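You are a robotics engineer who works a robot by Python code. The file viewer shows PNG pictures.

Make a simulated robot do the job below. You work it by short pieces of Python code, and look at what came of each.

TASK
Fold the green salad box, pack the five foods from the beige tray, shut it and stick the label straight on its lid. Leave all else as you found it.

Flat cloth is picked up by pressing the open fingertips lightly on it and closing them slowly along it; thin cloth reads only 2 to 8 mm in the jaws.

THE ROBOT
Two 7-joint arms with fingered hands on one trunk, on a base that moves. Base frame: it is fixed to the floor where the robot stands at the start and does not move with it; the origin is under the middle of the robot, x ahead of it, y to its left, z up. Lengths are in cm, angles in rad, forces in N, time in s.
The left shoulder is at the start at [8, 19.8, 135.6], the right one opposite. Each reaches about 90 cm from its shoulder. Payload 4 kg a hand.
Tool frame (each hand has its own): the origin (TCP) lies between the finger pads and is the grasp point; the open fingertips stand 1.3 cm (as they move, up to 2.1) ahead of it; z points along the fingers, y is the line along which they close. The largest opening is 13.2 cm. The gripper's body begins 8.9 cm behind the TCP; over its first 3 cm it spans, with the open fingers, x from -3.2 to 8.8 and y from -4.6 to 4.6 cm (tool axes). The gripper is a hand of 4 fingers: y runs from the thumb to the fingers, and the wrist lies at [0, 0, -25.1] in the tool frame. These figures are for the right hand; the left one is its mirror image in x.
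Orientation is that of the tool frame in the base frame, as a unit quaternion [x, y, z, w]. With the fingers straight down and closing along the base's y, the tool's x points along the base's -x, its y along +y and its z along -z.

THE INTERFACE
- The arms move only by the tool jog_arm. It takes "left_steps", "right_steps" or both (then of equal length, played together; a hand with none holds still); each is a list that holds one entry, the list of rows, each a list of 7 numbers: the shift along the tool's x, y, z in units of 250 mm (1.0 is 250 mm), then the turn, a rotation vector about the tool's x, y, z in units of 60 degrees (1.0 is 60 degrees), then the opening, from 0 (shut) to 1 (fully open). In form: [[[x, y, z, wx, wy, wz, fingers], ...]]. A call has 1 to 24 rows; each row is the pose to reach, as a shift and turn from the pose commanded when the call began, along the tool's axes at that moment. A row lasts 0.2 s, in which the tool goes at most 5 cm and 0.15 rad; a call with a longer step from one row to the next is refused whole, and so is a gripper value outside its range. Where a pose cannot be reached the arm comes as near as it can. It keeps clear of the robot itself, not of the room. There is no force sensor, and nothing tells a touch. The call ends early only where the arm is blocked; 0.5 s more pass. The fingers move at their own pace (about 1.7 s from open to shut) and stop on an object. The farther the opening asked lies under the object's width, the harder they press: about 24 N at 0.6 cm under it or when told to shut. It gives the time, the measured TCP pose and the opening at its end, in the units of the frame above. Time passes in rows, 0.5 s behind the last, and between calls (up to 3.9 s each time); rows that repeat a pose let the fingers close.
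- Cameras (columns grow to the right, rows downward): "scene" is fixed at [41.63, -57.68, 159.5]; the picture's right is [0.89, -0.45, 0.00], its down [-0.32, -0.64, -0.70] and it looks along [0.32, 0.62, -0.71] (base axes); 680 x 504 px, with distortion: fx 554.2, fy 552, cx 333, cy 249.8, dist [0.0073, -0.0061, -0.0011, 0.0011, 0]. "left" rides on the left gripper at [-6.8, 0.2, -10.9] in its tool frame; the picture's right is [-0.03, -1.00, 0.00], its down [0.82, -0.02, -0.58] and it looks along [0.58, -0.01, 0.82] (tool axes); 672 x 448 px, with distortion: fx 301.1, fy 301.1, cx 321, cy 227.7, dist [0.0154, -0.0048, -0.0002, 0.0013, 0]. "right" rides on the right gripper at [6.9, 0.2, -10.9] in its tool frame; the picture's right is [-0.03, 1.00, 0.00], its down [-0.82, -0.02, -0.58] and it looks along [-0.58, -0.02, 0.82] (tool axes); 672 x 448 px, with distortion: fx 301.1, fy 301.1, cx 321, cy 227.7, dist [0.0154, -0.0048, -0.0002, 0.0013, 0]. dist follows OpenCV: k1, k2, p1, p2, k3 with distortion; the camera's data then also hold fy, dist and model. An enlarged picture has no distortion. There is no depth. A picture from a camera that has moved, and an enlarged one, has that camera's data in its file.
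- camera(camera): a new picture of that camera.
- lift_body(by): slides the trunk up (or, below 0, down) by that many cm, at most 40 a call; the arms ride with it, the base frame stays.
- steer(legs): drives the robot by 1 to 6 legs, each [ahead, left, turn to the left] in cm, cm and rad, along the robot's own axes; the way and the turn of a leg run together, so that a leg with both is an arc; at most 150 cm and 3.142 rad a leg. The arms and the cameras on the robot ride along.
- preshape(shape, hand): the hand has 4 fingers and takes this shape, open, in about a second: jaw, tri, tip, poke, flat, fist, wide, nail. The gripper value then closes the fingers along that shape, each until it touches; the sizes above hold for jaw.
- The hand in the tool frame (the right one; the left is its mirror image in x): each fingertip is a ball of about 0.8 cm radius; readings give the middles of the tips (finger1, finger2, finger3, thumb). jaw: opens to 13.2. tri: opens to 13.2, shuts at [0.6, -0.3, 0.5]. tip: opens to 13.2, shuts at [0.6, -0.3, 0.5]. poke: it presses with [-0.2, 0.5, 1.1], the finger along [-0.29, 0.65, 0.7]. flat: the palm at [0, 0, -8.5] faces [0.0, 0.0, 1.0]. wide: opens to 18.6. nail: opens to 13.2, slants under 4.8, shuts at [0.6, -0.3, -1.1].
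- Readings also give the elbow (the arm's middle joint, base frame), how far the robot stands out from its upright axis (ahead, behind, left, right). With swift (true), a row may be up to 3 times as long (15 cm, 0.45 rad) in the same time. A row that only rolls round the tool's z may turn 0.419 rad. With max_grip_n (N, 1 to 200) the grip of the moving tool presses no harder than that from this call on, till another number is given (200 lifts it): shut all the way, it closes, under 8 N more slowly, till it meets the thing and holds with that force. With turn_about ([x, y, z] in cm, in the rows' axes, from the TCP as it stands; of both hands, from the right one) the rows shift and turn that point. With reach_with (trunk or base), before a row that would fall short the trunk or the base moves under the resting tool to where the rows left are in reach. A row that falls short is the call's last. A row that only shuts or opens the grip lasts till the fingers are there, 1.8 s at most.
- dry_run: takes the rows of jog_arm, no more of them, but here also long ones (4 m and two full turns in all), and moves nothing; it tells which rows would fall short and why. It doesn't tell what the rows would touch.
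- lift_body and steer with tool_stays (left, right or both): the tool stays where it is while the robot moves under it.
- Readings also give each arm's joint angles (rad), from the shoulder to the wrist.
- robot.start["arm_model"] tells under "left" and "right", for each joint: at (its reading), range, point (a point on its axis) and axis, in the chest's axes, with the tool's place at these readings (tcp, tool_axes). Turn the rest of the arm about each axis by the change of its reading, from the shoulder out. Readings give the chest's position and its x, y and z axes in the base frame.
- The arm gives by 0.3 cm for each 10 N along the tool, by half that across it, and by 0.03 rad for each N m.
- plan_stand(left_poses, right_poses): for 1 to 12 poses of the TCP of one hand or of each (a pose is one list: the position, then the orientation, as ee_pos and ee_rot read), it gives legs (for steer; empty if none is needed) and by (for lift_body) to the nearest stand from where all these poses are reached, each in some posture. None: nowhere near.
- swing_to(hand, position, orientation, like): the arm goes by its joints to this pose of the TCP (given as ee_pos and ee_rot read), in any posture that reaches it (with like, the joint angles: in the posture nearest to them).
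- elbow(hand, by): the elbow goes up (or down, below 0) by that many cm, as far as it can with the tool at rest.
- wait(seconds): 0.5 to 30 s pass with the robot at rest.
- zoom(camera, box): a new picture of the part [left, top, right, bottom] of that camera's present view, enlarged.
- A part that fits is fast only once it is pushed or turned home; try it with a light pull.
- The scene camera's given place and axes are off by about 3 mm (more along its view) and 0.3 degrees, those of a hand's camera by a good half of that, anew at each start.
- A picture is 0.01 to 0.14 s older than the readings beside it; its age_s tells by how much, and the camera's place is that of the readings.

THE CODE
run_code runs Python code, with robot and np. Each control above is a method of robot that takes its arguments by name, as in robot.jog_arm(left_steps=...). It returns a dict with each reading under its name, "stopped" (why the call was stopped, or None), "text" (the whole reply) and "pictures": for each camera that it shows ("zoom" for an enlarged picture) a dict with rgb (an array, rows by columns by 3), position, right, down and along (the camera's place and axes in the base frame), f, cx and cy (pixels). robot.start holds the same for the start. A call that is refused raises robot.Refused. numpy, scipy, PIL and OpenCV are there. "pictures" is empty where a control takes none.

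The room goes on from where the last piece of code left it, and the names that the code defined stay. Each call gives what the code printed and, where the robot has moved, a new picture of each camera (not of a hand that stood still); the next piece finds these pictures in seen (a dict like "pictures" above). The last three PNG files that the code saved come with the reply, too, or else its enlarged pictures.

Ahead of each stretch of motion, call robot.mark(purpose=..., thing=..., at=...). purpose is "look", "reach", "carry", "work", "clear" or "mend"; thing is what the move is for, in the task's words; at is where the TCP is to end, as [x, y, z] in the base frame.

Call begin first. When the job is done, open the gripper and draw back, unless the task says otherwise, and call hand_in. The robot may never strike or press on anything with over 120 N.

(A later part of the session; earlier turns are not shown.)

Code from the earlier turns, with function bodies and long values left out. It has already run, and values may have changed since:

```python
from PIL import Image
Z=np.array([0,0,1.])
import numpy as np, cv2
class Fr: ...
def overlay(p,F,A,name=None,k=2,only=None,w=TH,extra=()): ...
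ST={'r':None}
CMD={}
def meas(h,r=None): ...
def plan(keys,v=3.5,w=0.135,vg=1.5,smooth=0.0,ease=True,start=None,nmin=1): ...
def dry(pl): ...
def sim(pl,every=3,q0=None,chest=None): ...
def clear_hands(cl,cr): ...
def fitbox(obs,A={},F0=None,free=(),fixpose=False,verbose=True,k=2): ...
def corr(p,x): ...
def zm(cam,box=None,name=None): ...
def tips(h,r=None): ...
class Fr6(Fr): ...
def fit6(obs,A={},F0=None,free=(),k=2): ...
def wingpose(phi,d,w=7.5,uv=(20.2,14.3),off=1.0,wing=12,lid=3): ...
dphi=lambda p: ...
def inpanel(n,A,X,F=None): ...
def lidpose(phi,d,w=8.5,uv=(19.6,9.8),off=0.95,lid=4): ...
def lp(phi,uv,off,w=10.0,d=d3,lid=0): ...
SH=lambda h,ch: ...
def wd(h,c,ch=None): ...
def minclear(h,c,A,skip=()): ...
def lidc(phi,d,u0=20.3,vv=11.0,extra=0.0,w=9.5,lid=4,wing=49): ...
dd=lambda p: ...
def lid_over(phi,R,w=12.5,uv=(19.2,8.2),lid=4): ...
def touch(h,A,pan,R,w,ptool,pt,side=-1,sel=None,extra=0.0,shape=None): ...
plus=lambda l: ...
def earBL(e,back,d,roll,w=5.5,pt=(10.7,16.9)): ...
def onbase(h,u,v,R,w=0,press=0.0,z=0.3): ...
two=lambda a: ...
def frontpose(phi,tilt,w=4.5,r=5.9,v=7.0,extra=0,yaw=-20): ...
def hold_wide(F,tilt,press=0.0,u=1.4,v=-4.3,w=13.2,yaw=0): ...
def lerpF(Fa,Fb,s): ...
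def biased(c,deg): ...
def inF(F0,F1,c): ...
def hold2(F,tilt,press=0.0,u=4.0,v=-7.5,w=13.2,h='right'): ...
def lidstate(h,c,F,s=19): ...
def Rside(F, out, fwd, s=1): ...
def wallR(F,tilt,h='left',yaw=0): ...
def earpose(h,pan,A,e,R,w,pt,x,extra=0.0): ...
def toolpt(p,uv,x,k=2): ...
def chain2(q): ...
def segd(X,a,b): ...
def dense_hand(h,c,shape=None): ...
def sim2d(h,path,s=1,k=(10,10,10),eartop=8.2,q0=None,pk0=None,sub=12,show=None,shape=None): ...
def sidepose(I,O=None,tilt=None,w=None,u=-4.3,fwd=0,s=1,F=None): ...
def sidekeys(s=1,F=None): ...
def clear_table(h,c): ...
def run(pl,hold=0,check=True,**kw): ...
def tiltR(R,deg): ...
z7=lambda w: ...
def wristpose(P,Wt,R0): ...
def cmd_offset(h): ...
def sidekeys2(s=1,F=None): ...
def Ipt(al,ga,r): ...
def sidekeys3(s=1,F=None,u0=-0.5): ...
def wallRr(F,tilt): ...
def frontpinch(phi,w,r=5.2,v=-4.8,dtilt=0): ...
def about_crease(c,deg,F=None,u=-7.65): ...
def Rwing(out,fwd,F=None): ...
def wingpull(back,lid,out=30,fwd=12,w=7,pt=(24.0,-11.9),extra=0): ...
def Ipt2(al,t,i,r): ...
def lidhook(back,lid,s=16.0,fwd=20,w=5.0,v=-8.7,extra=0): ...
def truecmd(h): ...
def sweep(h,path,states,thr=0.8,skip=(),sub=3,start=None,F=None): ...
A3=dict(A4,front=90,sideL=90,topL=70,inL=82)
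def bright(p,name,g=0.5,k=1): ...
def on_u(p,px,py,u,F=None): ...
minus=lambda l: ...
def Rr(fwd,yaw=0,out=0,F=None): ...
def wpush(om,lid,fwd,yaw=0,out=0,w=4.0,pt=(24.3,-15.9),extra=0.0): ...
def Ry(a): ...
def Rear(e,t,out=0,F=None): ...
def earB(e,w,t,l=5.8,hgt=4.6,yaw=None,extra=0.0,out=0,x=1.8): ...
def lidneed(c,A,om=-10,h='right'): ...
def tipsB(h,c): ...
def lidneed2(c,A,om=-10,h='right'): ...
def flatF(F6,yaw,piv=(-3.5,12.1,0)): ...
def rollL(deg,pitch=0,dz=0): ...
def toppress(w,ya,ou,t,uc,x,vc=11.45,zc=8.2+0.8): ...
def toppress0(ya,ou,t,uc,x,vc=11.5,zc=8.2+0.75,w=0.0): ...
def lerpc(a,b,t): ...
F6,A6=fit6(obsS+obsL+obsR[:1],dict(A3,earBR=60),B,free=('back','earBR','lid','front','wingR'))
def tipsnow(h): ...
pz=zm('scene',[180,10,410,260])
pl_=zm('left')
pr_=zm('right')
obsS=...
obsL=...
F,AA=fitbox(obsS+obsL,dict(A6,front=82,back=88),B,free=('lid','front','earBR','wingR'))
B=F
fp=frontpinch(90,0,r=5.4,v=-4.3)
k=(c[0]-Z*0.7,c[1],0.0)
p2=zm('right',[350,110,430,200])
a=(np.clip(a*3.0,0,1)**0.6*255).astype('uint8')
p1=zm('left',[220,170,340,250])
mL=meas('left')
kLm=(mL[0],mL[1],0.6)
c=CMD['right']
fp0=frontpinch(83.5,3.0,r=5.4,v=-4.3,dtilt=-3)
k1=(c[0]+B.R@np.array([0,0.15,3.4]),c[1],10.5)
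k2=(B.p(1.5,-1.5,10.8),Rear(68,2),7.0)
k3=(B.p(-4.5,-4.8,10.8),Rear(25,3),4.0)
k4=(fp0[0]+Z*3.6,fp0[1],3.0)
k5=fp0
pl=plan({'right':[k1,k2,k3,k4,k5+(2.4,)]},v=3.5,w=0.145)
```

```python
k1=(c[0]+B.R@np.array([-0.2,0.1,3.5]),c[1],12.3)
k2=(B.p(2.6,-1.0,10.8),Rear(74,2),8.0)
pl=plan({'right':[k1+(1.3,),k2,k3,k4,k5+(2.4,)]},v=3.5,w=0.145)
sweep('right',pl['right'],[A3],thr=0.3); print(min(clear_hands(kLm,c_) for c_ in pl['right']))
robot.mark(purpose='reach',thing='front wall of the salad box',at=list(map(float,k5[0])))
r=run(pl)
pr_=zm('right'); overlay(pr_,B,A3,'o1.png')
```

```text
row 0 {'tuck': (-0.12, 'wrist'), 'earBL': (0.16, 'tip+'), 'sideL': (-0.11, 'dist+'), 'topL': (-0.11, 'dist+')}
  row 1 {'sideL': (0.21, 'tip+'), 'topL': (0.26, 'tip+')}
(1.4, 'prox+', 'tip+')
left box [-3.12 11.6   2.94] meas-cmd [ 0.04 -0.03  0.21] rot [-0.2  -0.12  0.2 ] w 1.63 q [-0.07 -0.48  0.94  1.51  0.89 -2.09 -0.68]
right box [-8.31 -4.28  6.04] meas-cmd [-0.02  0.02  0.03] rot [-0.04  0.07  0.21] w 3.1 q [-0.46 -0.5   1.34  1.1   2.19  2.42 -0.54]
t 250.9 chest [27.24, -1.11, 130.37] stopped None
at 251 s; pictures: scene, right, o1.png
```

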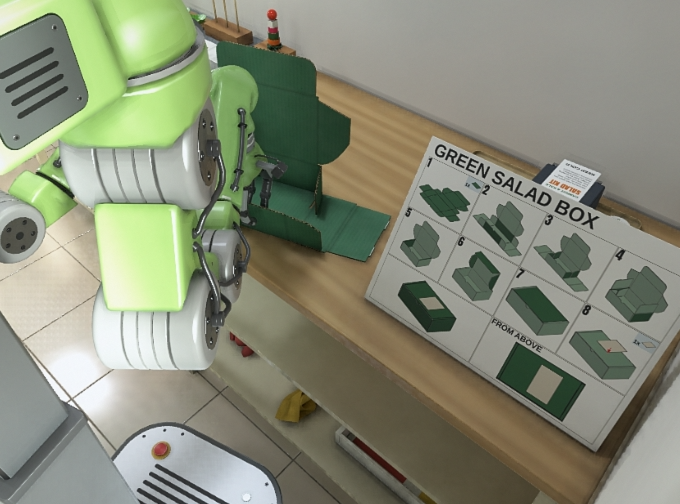

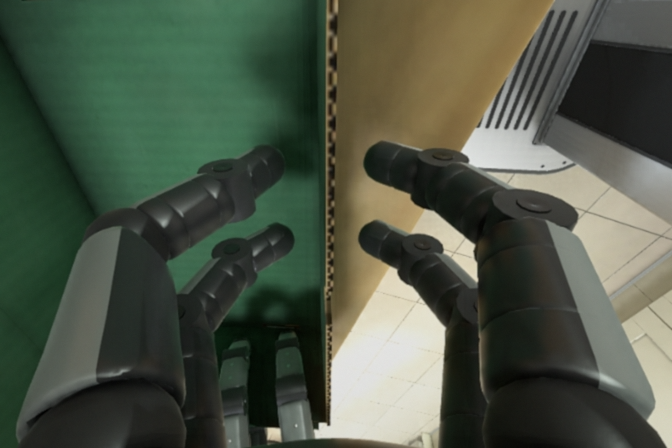

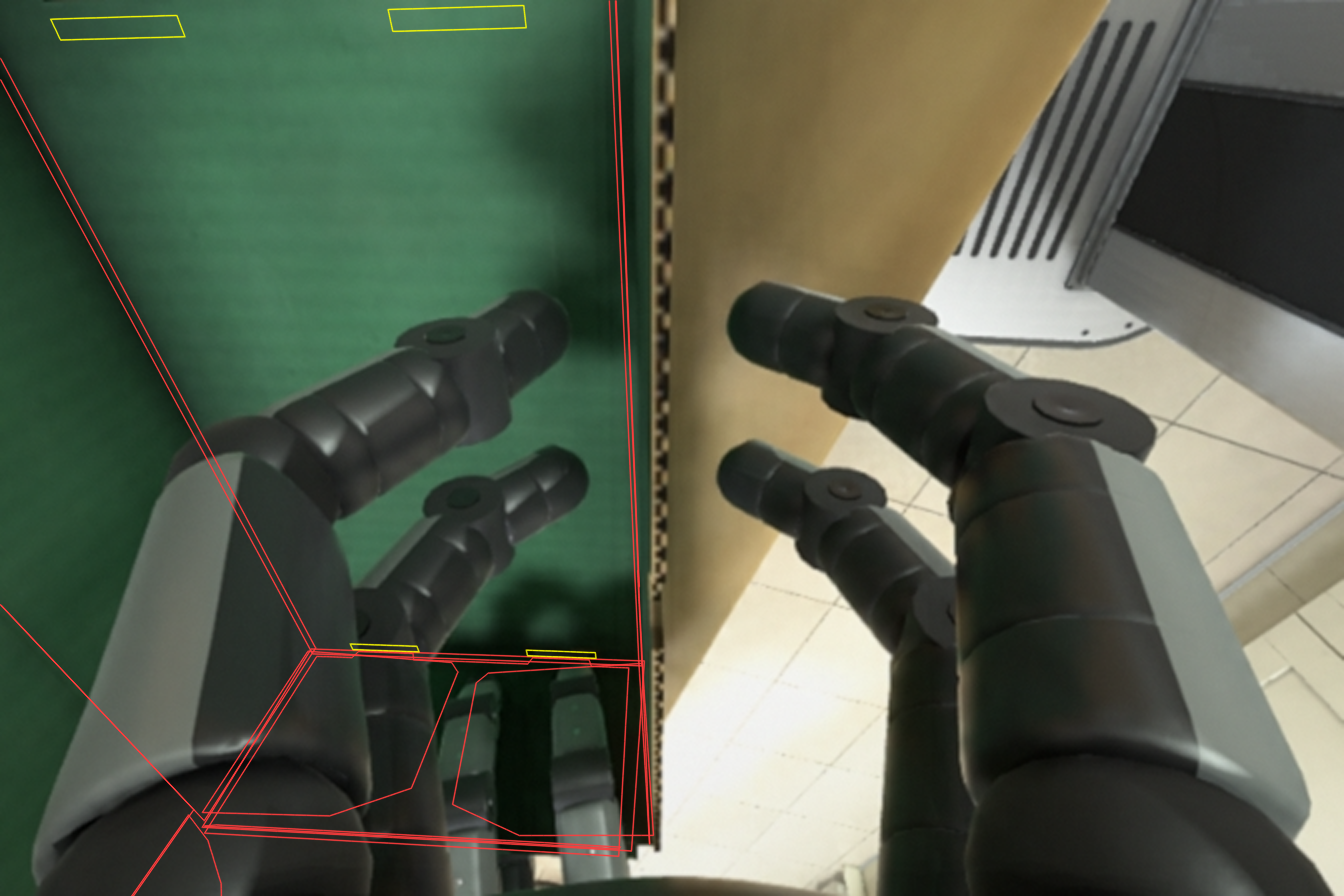

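```python
Bq=Fr(B.p(-0.25,0,0),B.th); B=Bq
ka=frontpinch(83.5,0,r=5.4,v=-4.3,dtilt=-3); kb=frontpinch(91,0,r=5.4,v=-4.3,dtilt=-2); kb=(kb[0]-Z*0.3,kb[1],0.0)
pl=plan({'right':[ka,ka,kb+(0.3,)]},v=1,w=0.05,vg=1.2); pl['right'].insert(3,pl['right'][2]); print([(B.inv(c_[0]).round(2).tolist(),round(c_[2],1)) for c_ in pl['right']])
robot.mark(purpose='work',thing='front wall of the salad box: hold it square',at=list(map(float,kb[0])))
r=run(pl,hold=1)
p2=zm('right',[230,300,335,370]); bright(p2,'z2.png',0.45,1.5)
p1=zm('left',[220,180,340,260]); bright(p1,'z1.png',0.6,1.2)
```

```text
[([-8.09, -4.3, 6.01], 2.5), ([-8.17, -4.3, 6.01], 1.4), ([-8.26, -4.3, 6.01], 0.4), ([-8.26, -4.3, 6.01], 0.4), ([-8.14, -4.3, 5.96], 0.0), ([-7.9, -4.3, 5.88], 0.0), ([-7.65, -4.3, 5.79], 0.0), ([-7.53, -4.3, 5.75], 0.0)]
left box [-2.87 11.55  2.94] meas-cmd [ 0.05 -0.07  0.21] rot [-0.05 -0.05  0.21] w 1.63 q [-0.07 -0.48  0.94  1.51  0.89 -2.09 -0.68]
right box [-7.58 -4.39  5.9 ] meas-cmd [-0.05 -0.09  0.15] rot [ 0.18  0.12 -0.05] w 0.92 q [-0.42 -0.38  1.37  0.91  2.15  2.53 -0.64]
t 253.9 chest [27.23, -1.15, 130.37] stopped None
at 254 s; pictures: scene, right, z2.png, z1.png
```

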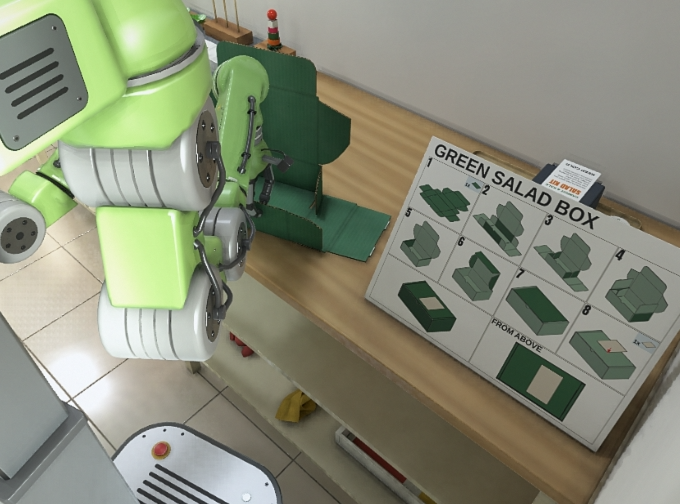

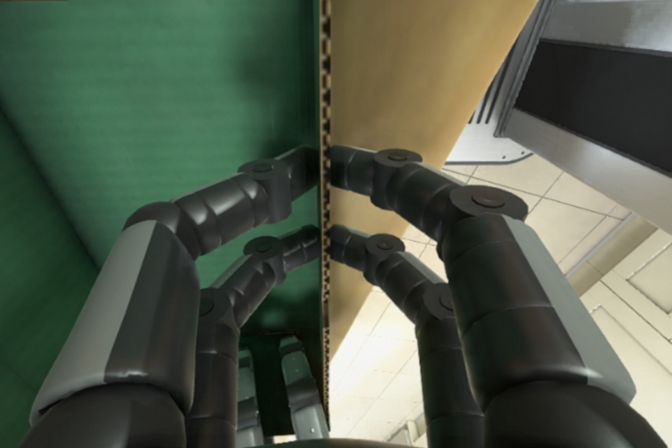

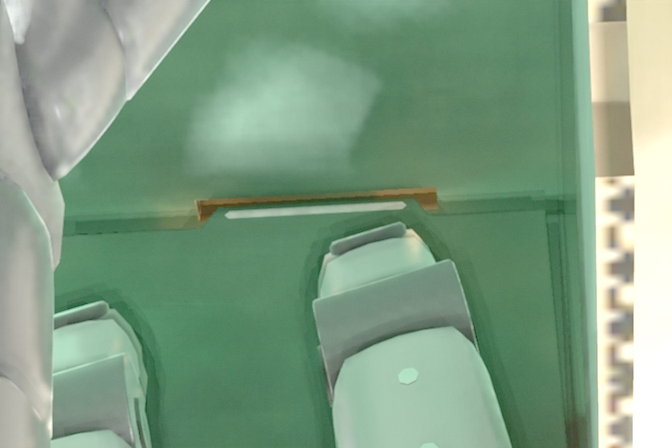

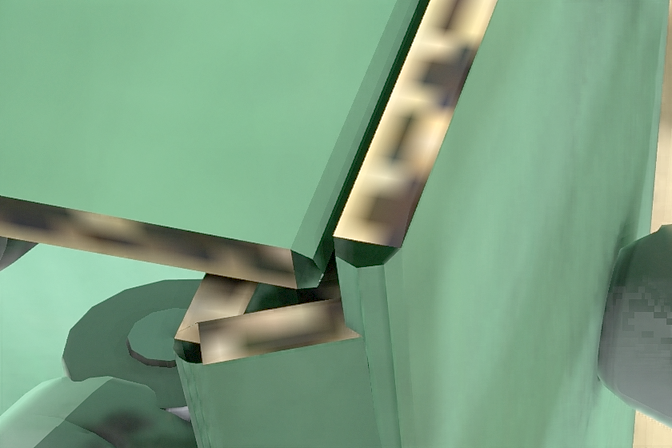

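```python
pl_=zm('left'); pr_=zm('right')
A3.update(front=91,topL=67,inL=113)
overlay(pl_,B,A3,'o1.png')
print(B.inv(np.array(tips('left'))),B.inv(np.array(tips('right'))))
c=CMD['left']; print(B.inv(c[0]),B.R.T@c[1])
def Hpose(u,z,phi,w,v=11.6,out=0,s=1): return (B.p(u,s*v,z),Rside(B,out,phi,s),w)
k1=Hpose(-2.6,3.6,13,4.0,12.1,9); k2=Hpose(0.6,4.3,24,4.0,12.1,4); k3=Hpose(1.9,4.9,43,4.0,12.1,0); k4=Hpose(1.9,4.9,43,0.0,11.7,0)
pl=plan({'left':[k1+(0.5,),k2,k3]},v=1.6,w=0.11)
sim(pl,every=2); print(dry(pl).split('\n')[0]); sweep('left',pl['left'],[A3],thr=0.6)
print([round(wd('left',c_)) for c_ in pl['left']],[clear_hands(c_,CMD['right'])[0] for c_ in pl['left']])
pc=zm('scene',[200,120,310,230]); bright(pc,'z3.png',0.8,1.1)
```

```text
[[-4.65 10.41  2.45]
 [-1.1  10.43  3.39]
 [-1.06 12.46  2.84]
 [-4.54 12.67  1.94]] [[-8.05 -6.2   5.71]
 [-8.06 -2.59  5.74]
 [-6.82 -2.68  5.5 ]
 [-6.94 -6.21  5.72]]
[-2.92 11.62  2.73] [[ 0.97 -0.03  0.24]
 [ 0.02 -0.98 -0.21]
 [ 0.24  0.21 -0.95]]
left 9 rows; max err 0.00 cm 0.000 rad
   0 [-0.07 -0.48  0.95  1.49  0.89 -2.1  -0.67] 0.00 elbow [-38.  20.  18.]
   2 [-0.09 -0.47  0.99  1.46  0.87 -2.15 -0.62] 0.00 elbow [-37.  20.  19.]
   4 [-0.15 -0.45  0.9   1.55  0.64 -1.96 -0.7 ] 0.00 elbow [-38.  20.  18.]
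   6 [-0.22 -0.5   0.79  1.69  0.38 -1.68 -0.8 ] 0.00 elbow [-41.  21.  17.]
   8 [-0.27 -0.53  0.69  1.77  0.18 -1.44 -0.83] 0.00 elbow [-43.  22.  16.]
every row is in reach
  row 0 {'front': (0.37, 'prox+'), 'earFL': (-0.37, 'tip-'), 'sideL': (-0.61, 'tip-'), 'inL': (-0.14, 'tip+')}
  row 1 {'front': (0.53, 'prox+'), 'earFL': (0.23, 'tip-'), 'sideL': (-0.01, 'tip-'), 'inL': (0.21, 'tip+')}
  row 7 {'topL': (0.34, 'cam'), 'inL': (0.34, 'cam'), 'front': (0.5, 'cam'), 'sideL': (0.41, 'cam')}
  row 8 {'front': (0.16, 'cam'), 'sideL': (0.08, 'cam'), 'topL': (0.09, 'cam'), 'inL': (0.09, 'cam'), 'earFL': (0.44, 'cam')}
[38, 38, 38, 38, 38, 37, 36, 36, 36] [8.5, 8.1, 7.7, 6.8, 6.0, 5.7, 6.1, 6.8, 7.2]
at 254 s; pictures: scene, o1.png, z3.png
```

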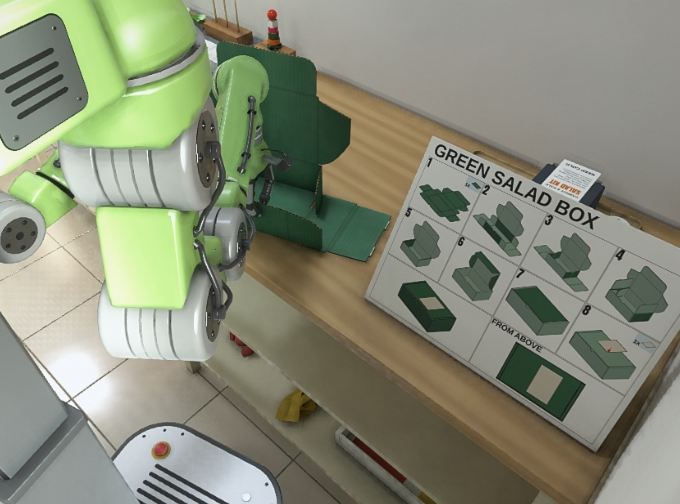

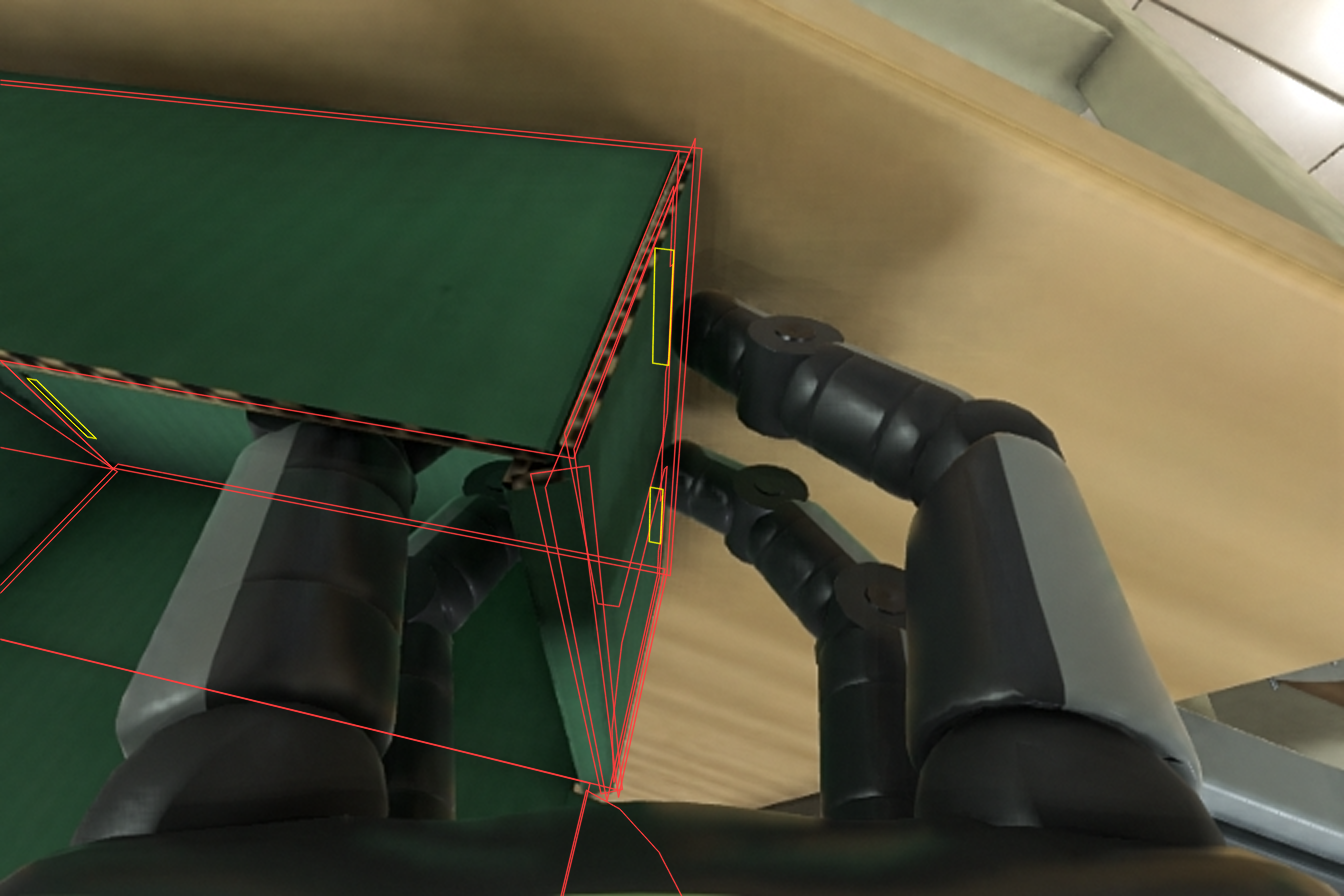

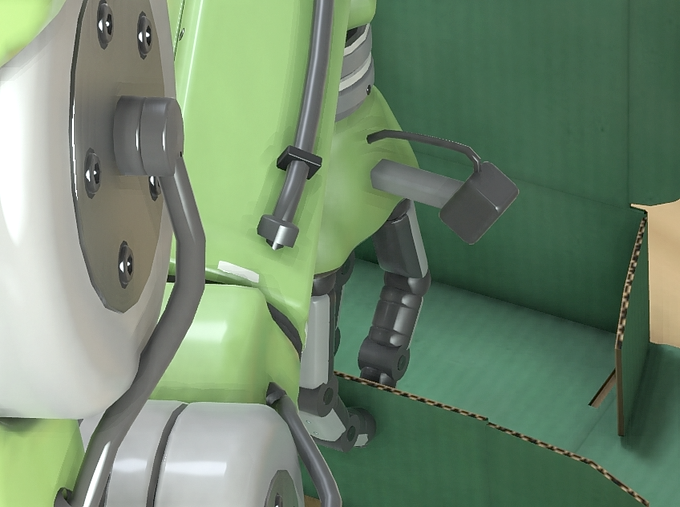

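```python
B=Fr(B.p(0.05,-0.2,0),B.th)
k1=Hpose(-2.7,3.4,13,4.0,12.3,9); k2=Hpose(0.9,4.1,24,4.0,12.3,4); k3=Hpose(2.8,4.6,43,4.0,12.3,0)
pl=plan({'left':[k1+(0.5,),k2,k3]},v=1.6,w=0.11)
robot.mark(purpose='reach',thing='left side wall of the salad box: palm over its top',at=list(map(float,k3[0])))
r=run(pl)
print(B.inv(np.array(tips('left'))))
pl_=zm('left'); overlay(pl_,B,A3,'o1.png')
p2=zm('right',[200,300,360,448]); bright(p2,'z2.png',0.45,1.5)
```

```text
left box [ 2.63 12.22  4.55] meas-cmd [-0.17 -0.08 -0.05] rot [ 0.04 -0.05 -0.01] w 4.03 q [-0.26 -0.51  0.69  1.74  0.17 -1.43 -0.84]
right box [-7.56 -3.95  6.12] meas-cmd [0.02 0.15 0.37] rot [ 0.28 -0.09 -0.05] w 0.92 q [-0.42 -0.38  1.37  0.91  2.15  2.53 -0.64]
t 256.6 chest [27.25, -1.09, 130.37] stopped None
[[ 1.62  9.54  2.99]
 [ 4.32  9.44  5.35]
 [ 4.29 15.01  5.33]
 [ 1.58 15.03  2.89]]
at 257 s; pictures: scene, left, o1.png, z2.png
```

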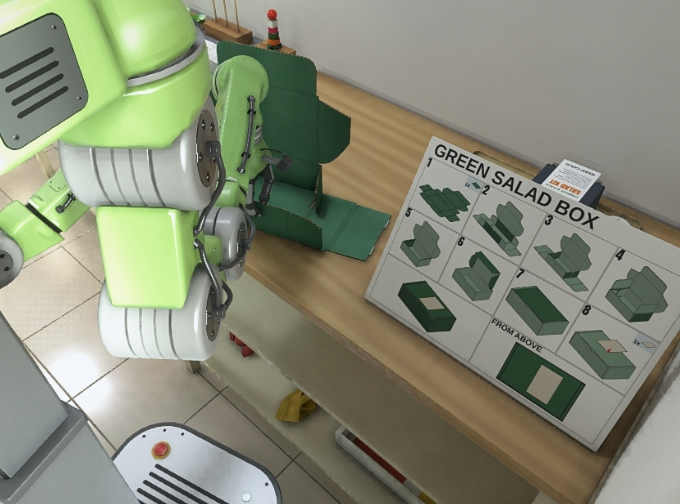

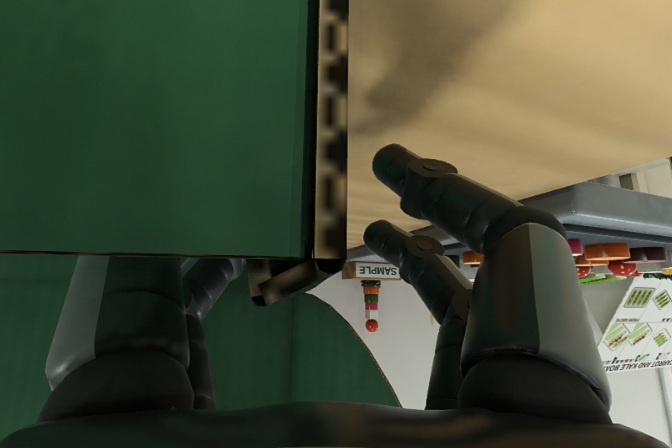

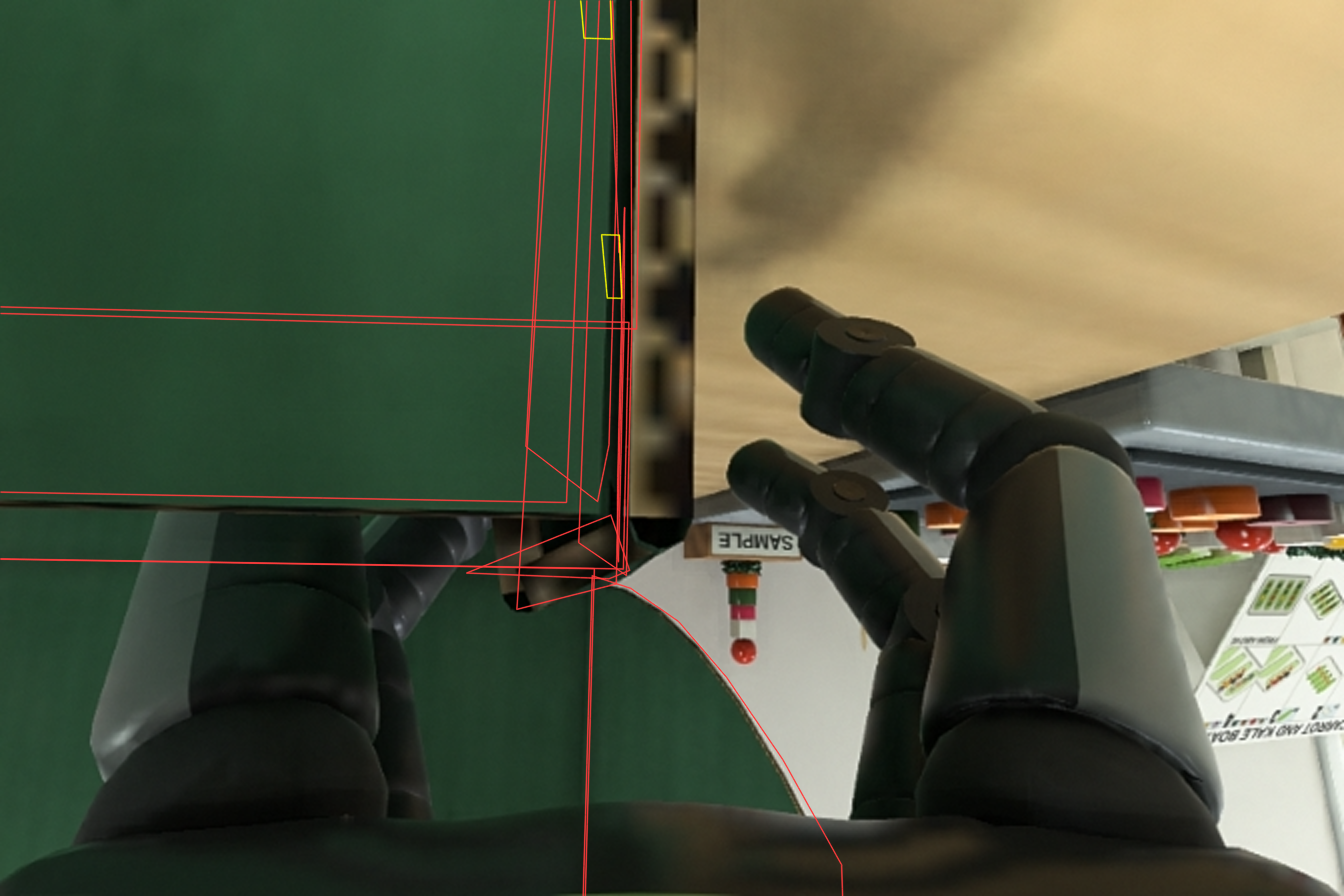

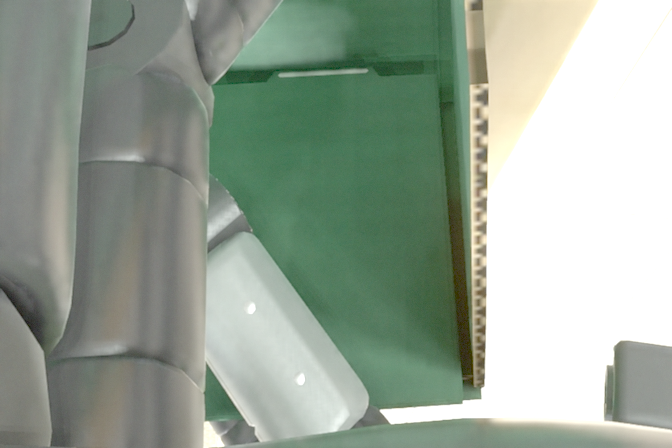

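```python
ka=Hpose(2.8,4.2,43,0.0,11.7); kb=Hpose(2.8,3.7,43,0.0,11.7); kc=Hpose(2.8,2.45,43,0.0,11.7)
c=CMD['left']
rows=[lerpc(c,ka,t) for t in (0.34,0.67,1.0)]+[lerpc(ka,kb,t) for t in (0.25,0.5,0.75,1.0)]+[lerpc(kb,kc,t) for t in (0.25,0.5,0.75,1.0)]
robot.mark(purpose='work',thing='left inner wall of the salad box: press it out and its top down so the tabs click in',at=list(map(float,kc[0])))
r=run({'left':rows},hold=1,max_grip_n=7)
print(B.inv(np.array(tips('left'))))
p2=zm('right',[230,300,335,370]); bright(p2,'z2.png',0.45,1.5)
p3=zm('right',[200,330,380,448]); bright(p3,'z3.png',0.45,1.5)
```

```text
left box [ 2.83 11.85  3.06] meas-cmd [0.03 0.15 0.61] rot [-0.01 -0.19  0.02] w 1.29 q [-0.28 -0.5   0.66  1.71  0.14 -1.37 -0.83]
right box [-7.6  -4.16  5.82] meas-cmd [-0.02 -0.06  0.07] rot [ 0.12 -0.03 -0.2 ] w 0.88 q [-0.42 -0.38  1.37  0.91  2.15  2.53 -0.64]
t 259.0 chest [27.0, -1.16, 130.34] stopped None
[[ 1.73 10.34  1.59]
 [ 4.33 10.37  4.07]
 [ 4.34 12.67  4.12]
 [ 1.77 12.65  1.62]]
at 259 s; pictures: scene, left, z2.png, z3.png
```

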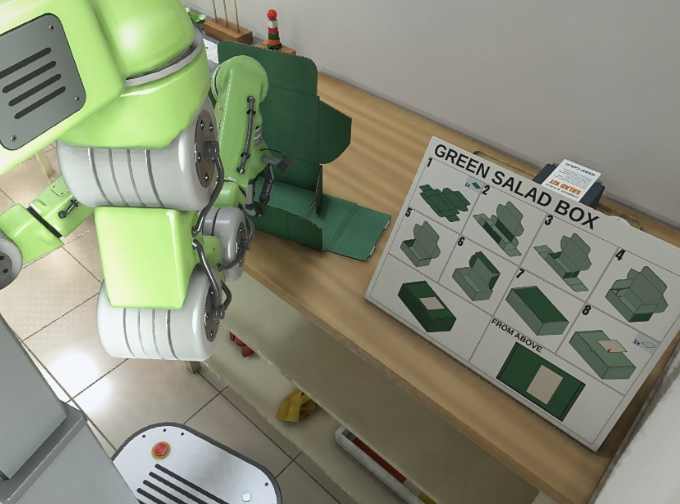

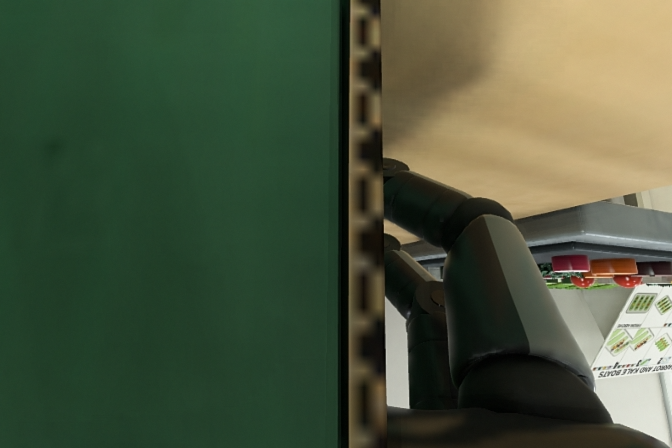

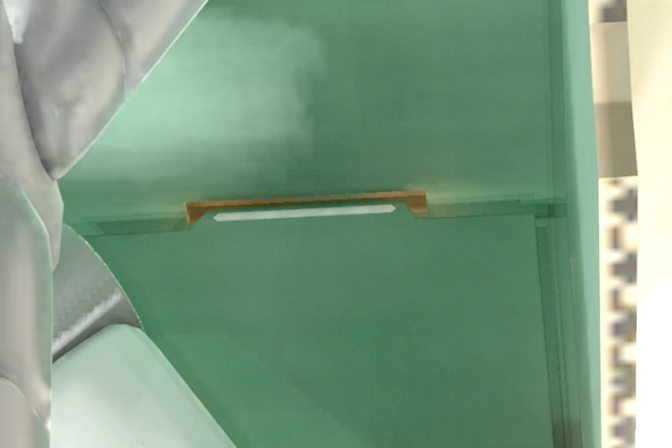

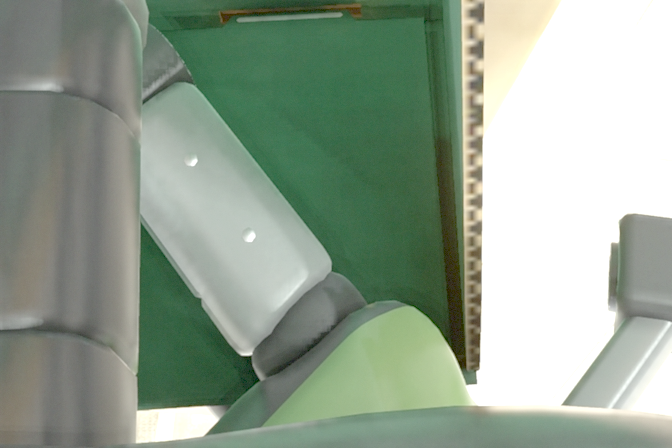

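```python
c=CMD['left']; kd=(c[0]-Z*1.1+B.R@np.array([0,0.1,0]),c[1],0.0)
r=run({'left':[lerpc(c,kd,t) for t in (0.25,0.5,0.75,1.0)]},hold=1)
print(B.inv(np.array(tips('left'))))
p2=zm('right',[230,300,335,370]); bright(p2,'z2.png',0.45,1.5)
p3=zm('right',[200,330,380,448]); bright(p3,'z3.png',0.45,1.5)
```

```text
left box [ 2.87 11.86  2.64] meas-cmd [0.07 0.06 1.29] rot [-0.35  0.36  0.03] w 1.33 q [-0.27 -0.49  0.66  1.7   0.15 -1.37 -0.84]
right box [-7.73 -4.11  6.03] meas-cmd [-0.16 -0.01  0.28] rot [ 0.17 -0.13 -0.2 ] w 0.87 q [-0.42 -0.38  1.37  0.91  2.15  2.53 -0.64]
t 260.1 chest [26.99, -1.37, 130.38] stopped None
[[ 1.6  10.44  1.33]
 [ 4.38 10.38  3.64]
 [ 4.39 12.68  3.68]
 [ 1.79 12.65  1.21]]
at 260 s; pictures: scene, z2.png, z3.png
```

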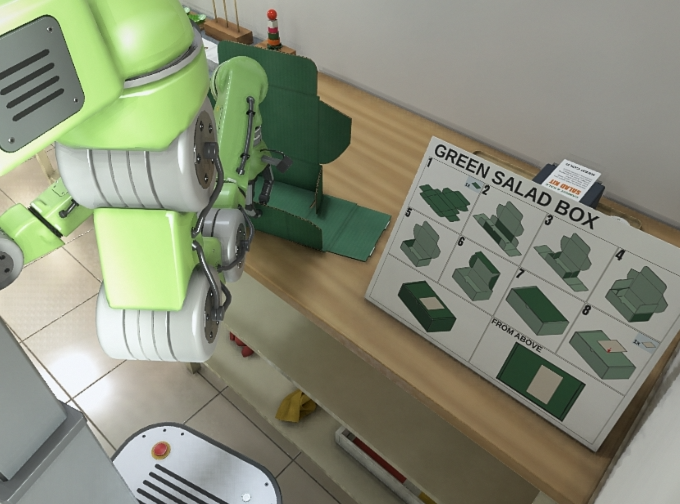

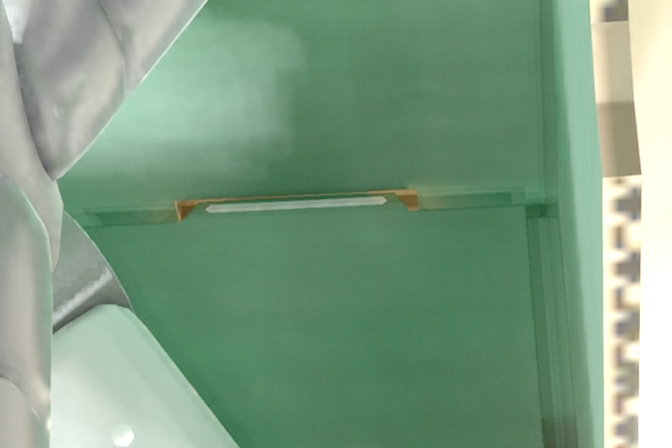

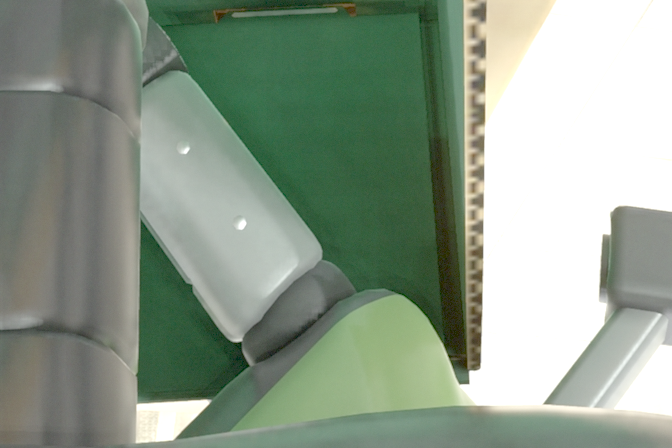

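```python
c=CMD['left']; kd=(c[0]+Z*0.1,Rside(B,0,48),0.0)
r=run({'left':[lerpc(c,kd,t) for t in (0.25,0.5,0.75,1.0)]},hold=1)
print(B.inv(np.array(tips('left'))))
p2=zm('right',[230,300,335,370]); bright(p2,'z2.png',0.45,1.5)
p3=zm('right',[200,330,380,448]); bright(p3,'z3.png',0.45,1.5)
```

```text
left box [ 2.71 11.58  2.9 ] meas-cmd [-0.09 -0.22  1.45] rot [-0.21  3.55 -0.58] w 1.28 q [-0.28 -0.5   0.64  1.71  0.12 -1.32 -0.85]
right box [-7.79 -4.12  6.02] meas-cmd [-0.21 -0.02  0.27] rot [ 0.17 -0.13 -0.31] w 0.89 q [-0.42 -0.38  1.37  0.91  2.15  2.53 -0.64]
t 261.2 chest [26.92, -1.26, 130.6] stopped None
[[ 1.47 10.18  1.55]
 [ 4.21 10.29  3.78]
 [ 4.26 12.37  3.85]
 [ 1.71 12.46  1.33]]
at 261 s; pictures: scene, z2.png, z3.png
```

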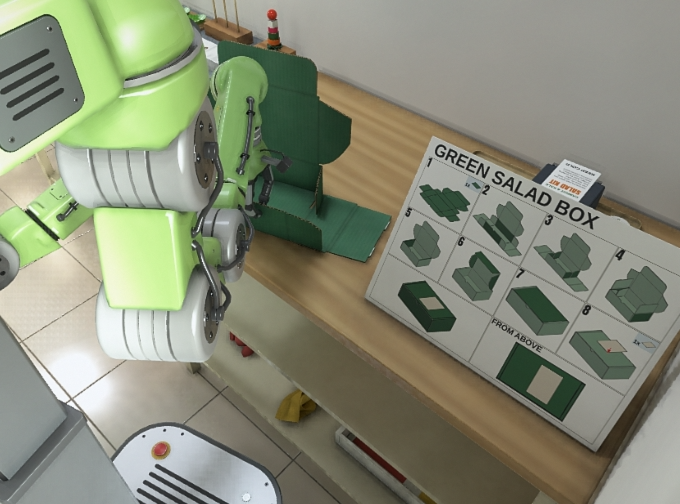

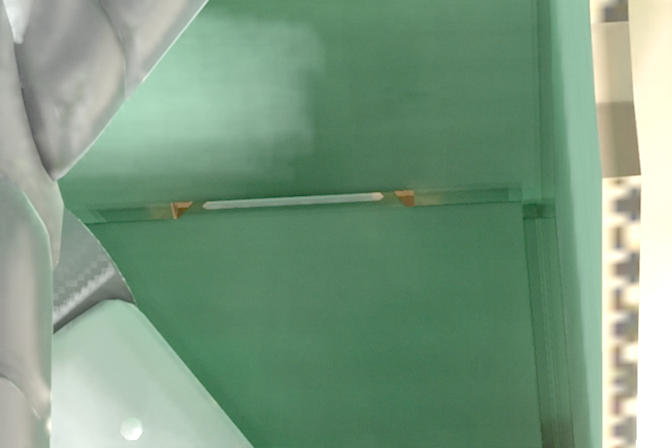

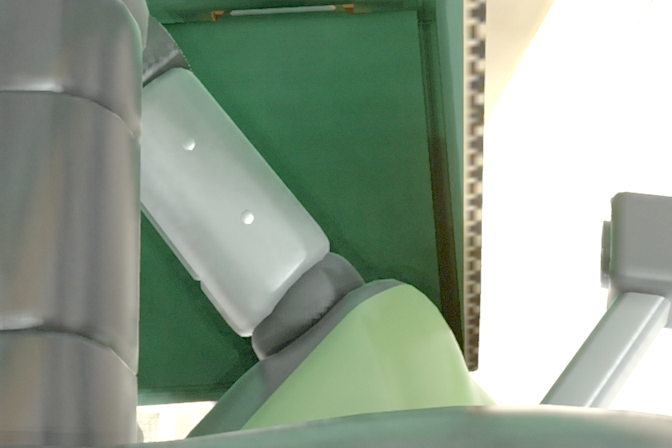

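```python
c=CMD['left']; kd=(c[0]-Z*0.15+B.R@np.array([0,0.05,0]),Rside(B,0,51.5),0.0)
r=run({'left':[lerpc(c,kd,t) for t in (0.25,0.5,0.75,1.0)]},hold=1)
print(B.inv(np.array(tips('left'))))
p2=zm('right',[230,300,335,370]); bright(p2,'z2.png',0.45,1.5)
p5=zm('right',[252,320,300,348]); bright(p5,'z5.png',0.5,2.0)
```

```text
left box [ 2.84 11.48  3.5 ] meas-cmd [ 0.04 -0.37  2.2 ] rot [-0.64  3.45 -1.28] w 1.29 q [-0.28 -0.52  0.63  1.74  0.07 -1.22 -0.87]
right box [-7.92 -4.24  5.95] meas-cmd [-0.34 -0.14  0.2 ] rot [ 0.06 -0.18 -0.31] w 0.82 q [-0.42 -0.39  1.37  0.91  2.15  2.53 -0.64]
t 262.3 chest [26.77, -1.37, 130.49] stopped None
[[ 1.67 10.07  2.08]
 [ 4.24 10.1   4.71]
 [ 4.4  12.35  4.63]
 [ 1.91 12.43  1.77]]
at 262 s; pictures: scene, left, z2.png, z5.png
```

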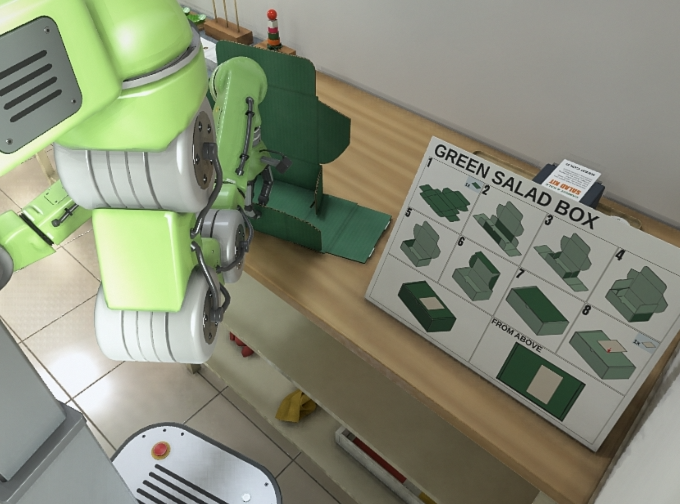

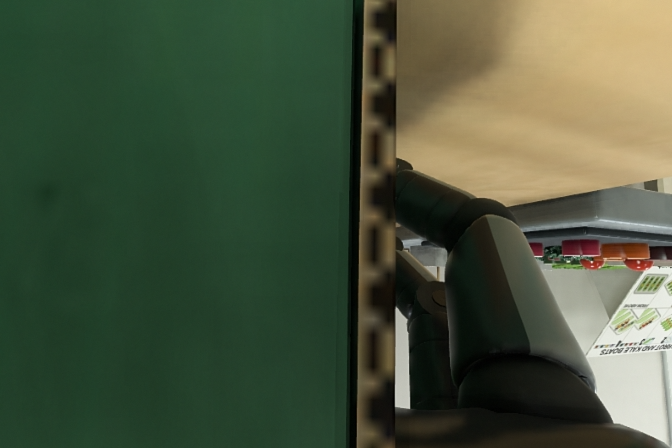

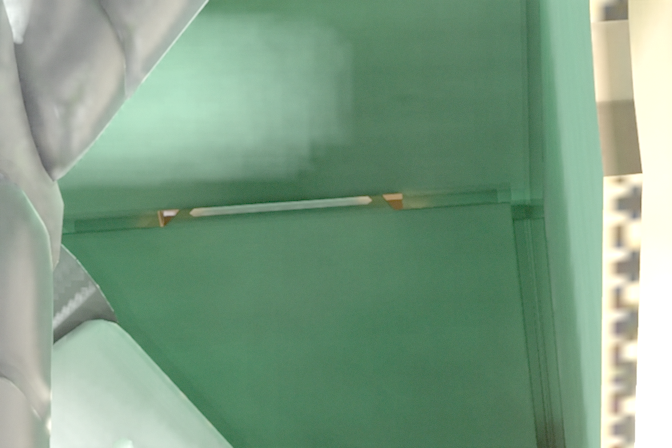

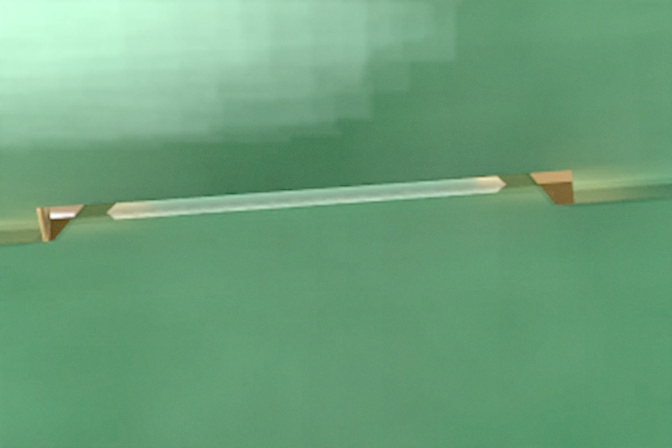

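```python
c=CMD['left']; kd=(c[0]+Z*0.95+B.R@np.array([0,-0.3,0]),Rside(B,0,50.5),0.0)
r=run({'left':[lerpc(c,kd,t) for t in (0.34,0.67,1.0)]},hold=0)
print(B.inv(np.array(tips('left'))))
p5=zm('right',[252,320,300,348]); bright(p5,'z5.png',0.5,2.0)
```

```text
left box [ 2.84 11.44  3.27] meas-cmd [ 0.04 -0.11  1.02] rot [-0.4   3.45 -1.33] w 1.27 q [-0.29 -0.52  0.63  1.74  0.08 -1.25 -0.86]
right box [-7.73 -4.25  5.89] meas-cmd [-0.15 -0.15  0.14] rot [ 0.02 -0.08 -0.2 ] w 0.81 q [-0.42 -0.39  1.38  0.91  2.15  2.54 -0.64]
t 263.3 chest [27.02, -1.18, 130.41] stopped None
[[ 1.64 10.05  1.87]
 [ 4.25 10.06  4.45]
 [ 4.42 12.3   4.38]
 [ 1.9  12.48  1.67]]
at 263 s; pictures: scene, z5.png
```

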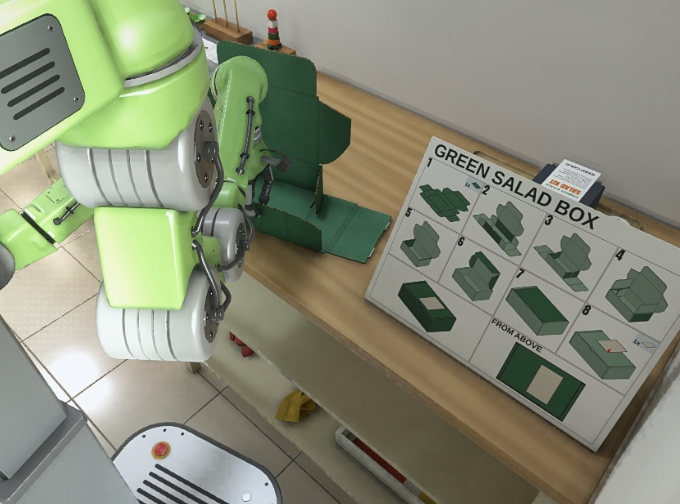

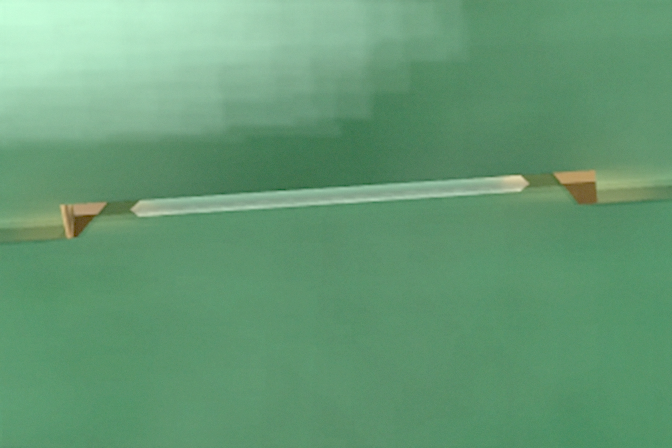

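```python
r=robot.wait(seconds=5); ST['r']=r
c=CMD['left']; m=meas('left')
ko=(c[0],c[1],3.5); ku=(B.p(2.4,11.4,5.2),Rside(B,0,43),3.5)
rows=[lerpc(c,ko,0.5),ko,ko]+[lerpc(ko,ku,t) for t in (0.2,0.45,0.75,1.0)]
robot.mark(purpose='clear',thing='left side wall of the salad box',at=list(map(float,ku[0])))
r=run({'left':rows})
print(B.inv(np.array(tips('left'))))
p5=zm('right',[252,320,300,348]); bright(p5,'z5.png',0.5,2.0)
p1=zm('left',[240,150,420,270]); bright(p1,'z1.png',0.6,1.2)
```

```text
left box [ 2.29 11.18  5.22] meas-cmd [-0.11 -0.22  0.02] rot [ 0.04 -0.05 -0.01] w 3.53 q [-0.3  -0.52  0.71  1.75  0.16 -1.46 -0.79]
right box [-7.54 -4.22  5.99] meas-cmd [ 0.04 -0.12  0.24] rot [ 0.12 -0.03 -0.05] w 0.83 q [-0.42 -0.38  1.38  0.9   2.15  2.53 -0.64]
t 271.0 chest [27.24, -1.28, 130.37] stopped None
[[ 1.34  8.7   3.64]
 [ 3.96  8.64  6.11]
 [ 3.91 13.74  6.16]
 [ 1.3  13.69  3.66]]
at 271 s; pictures: scene, left, z5.png, z1.png
```

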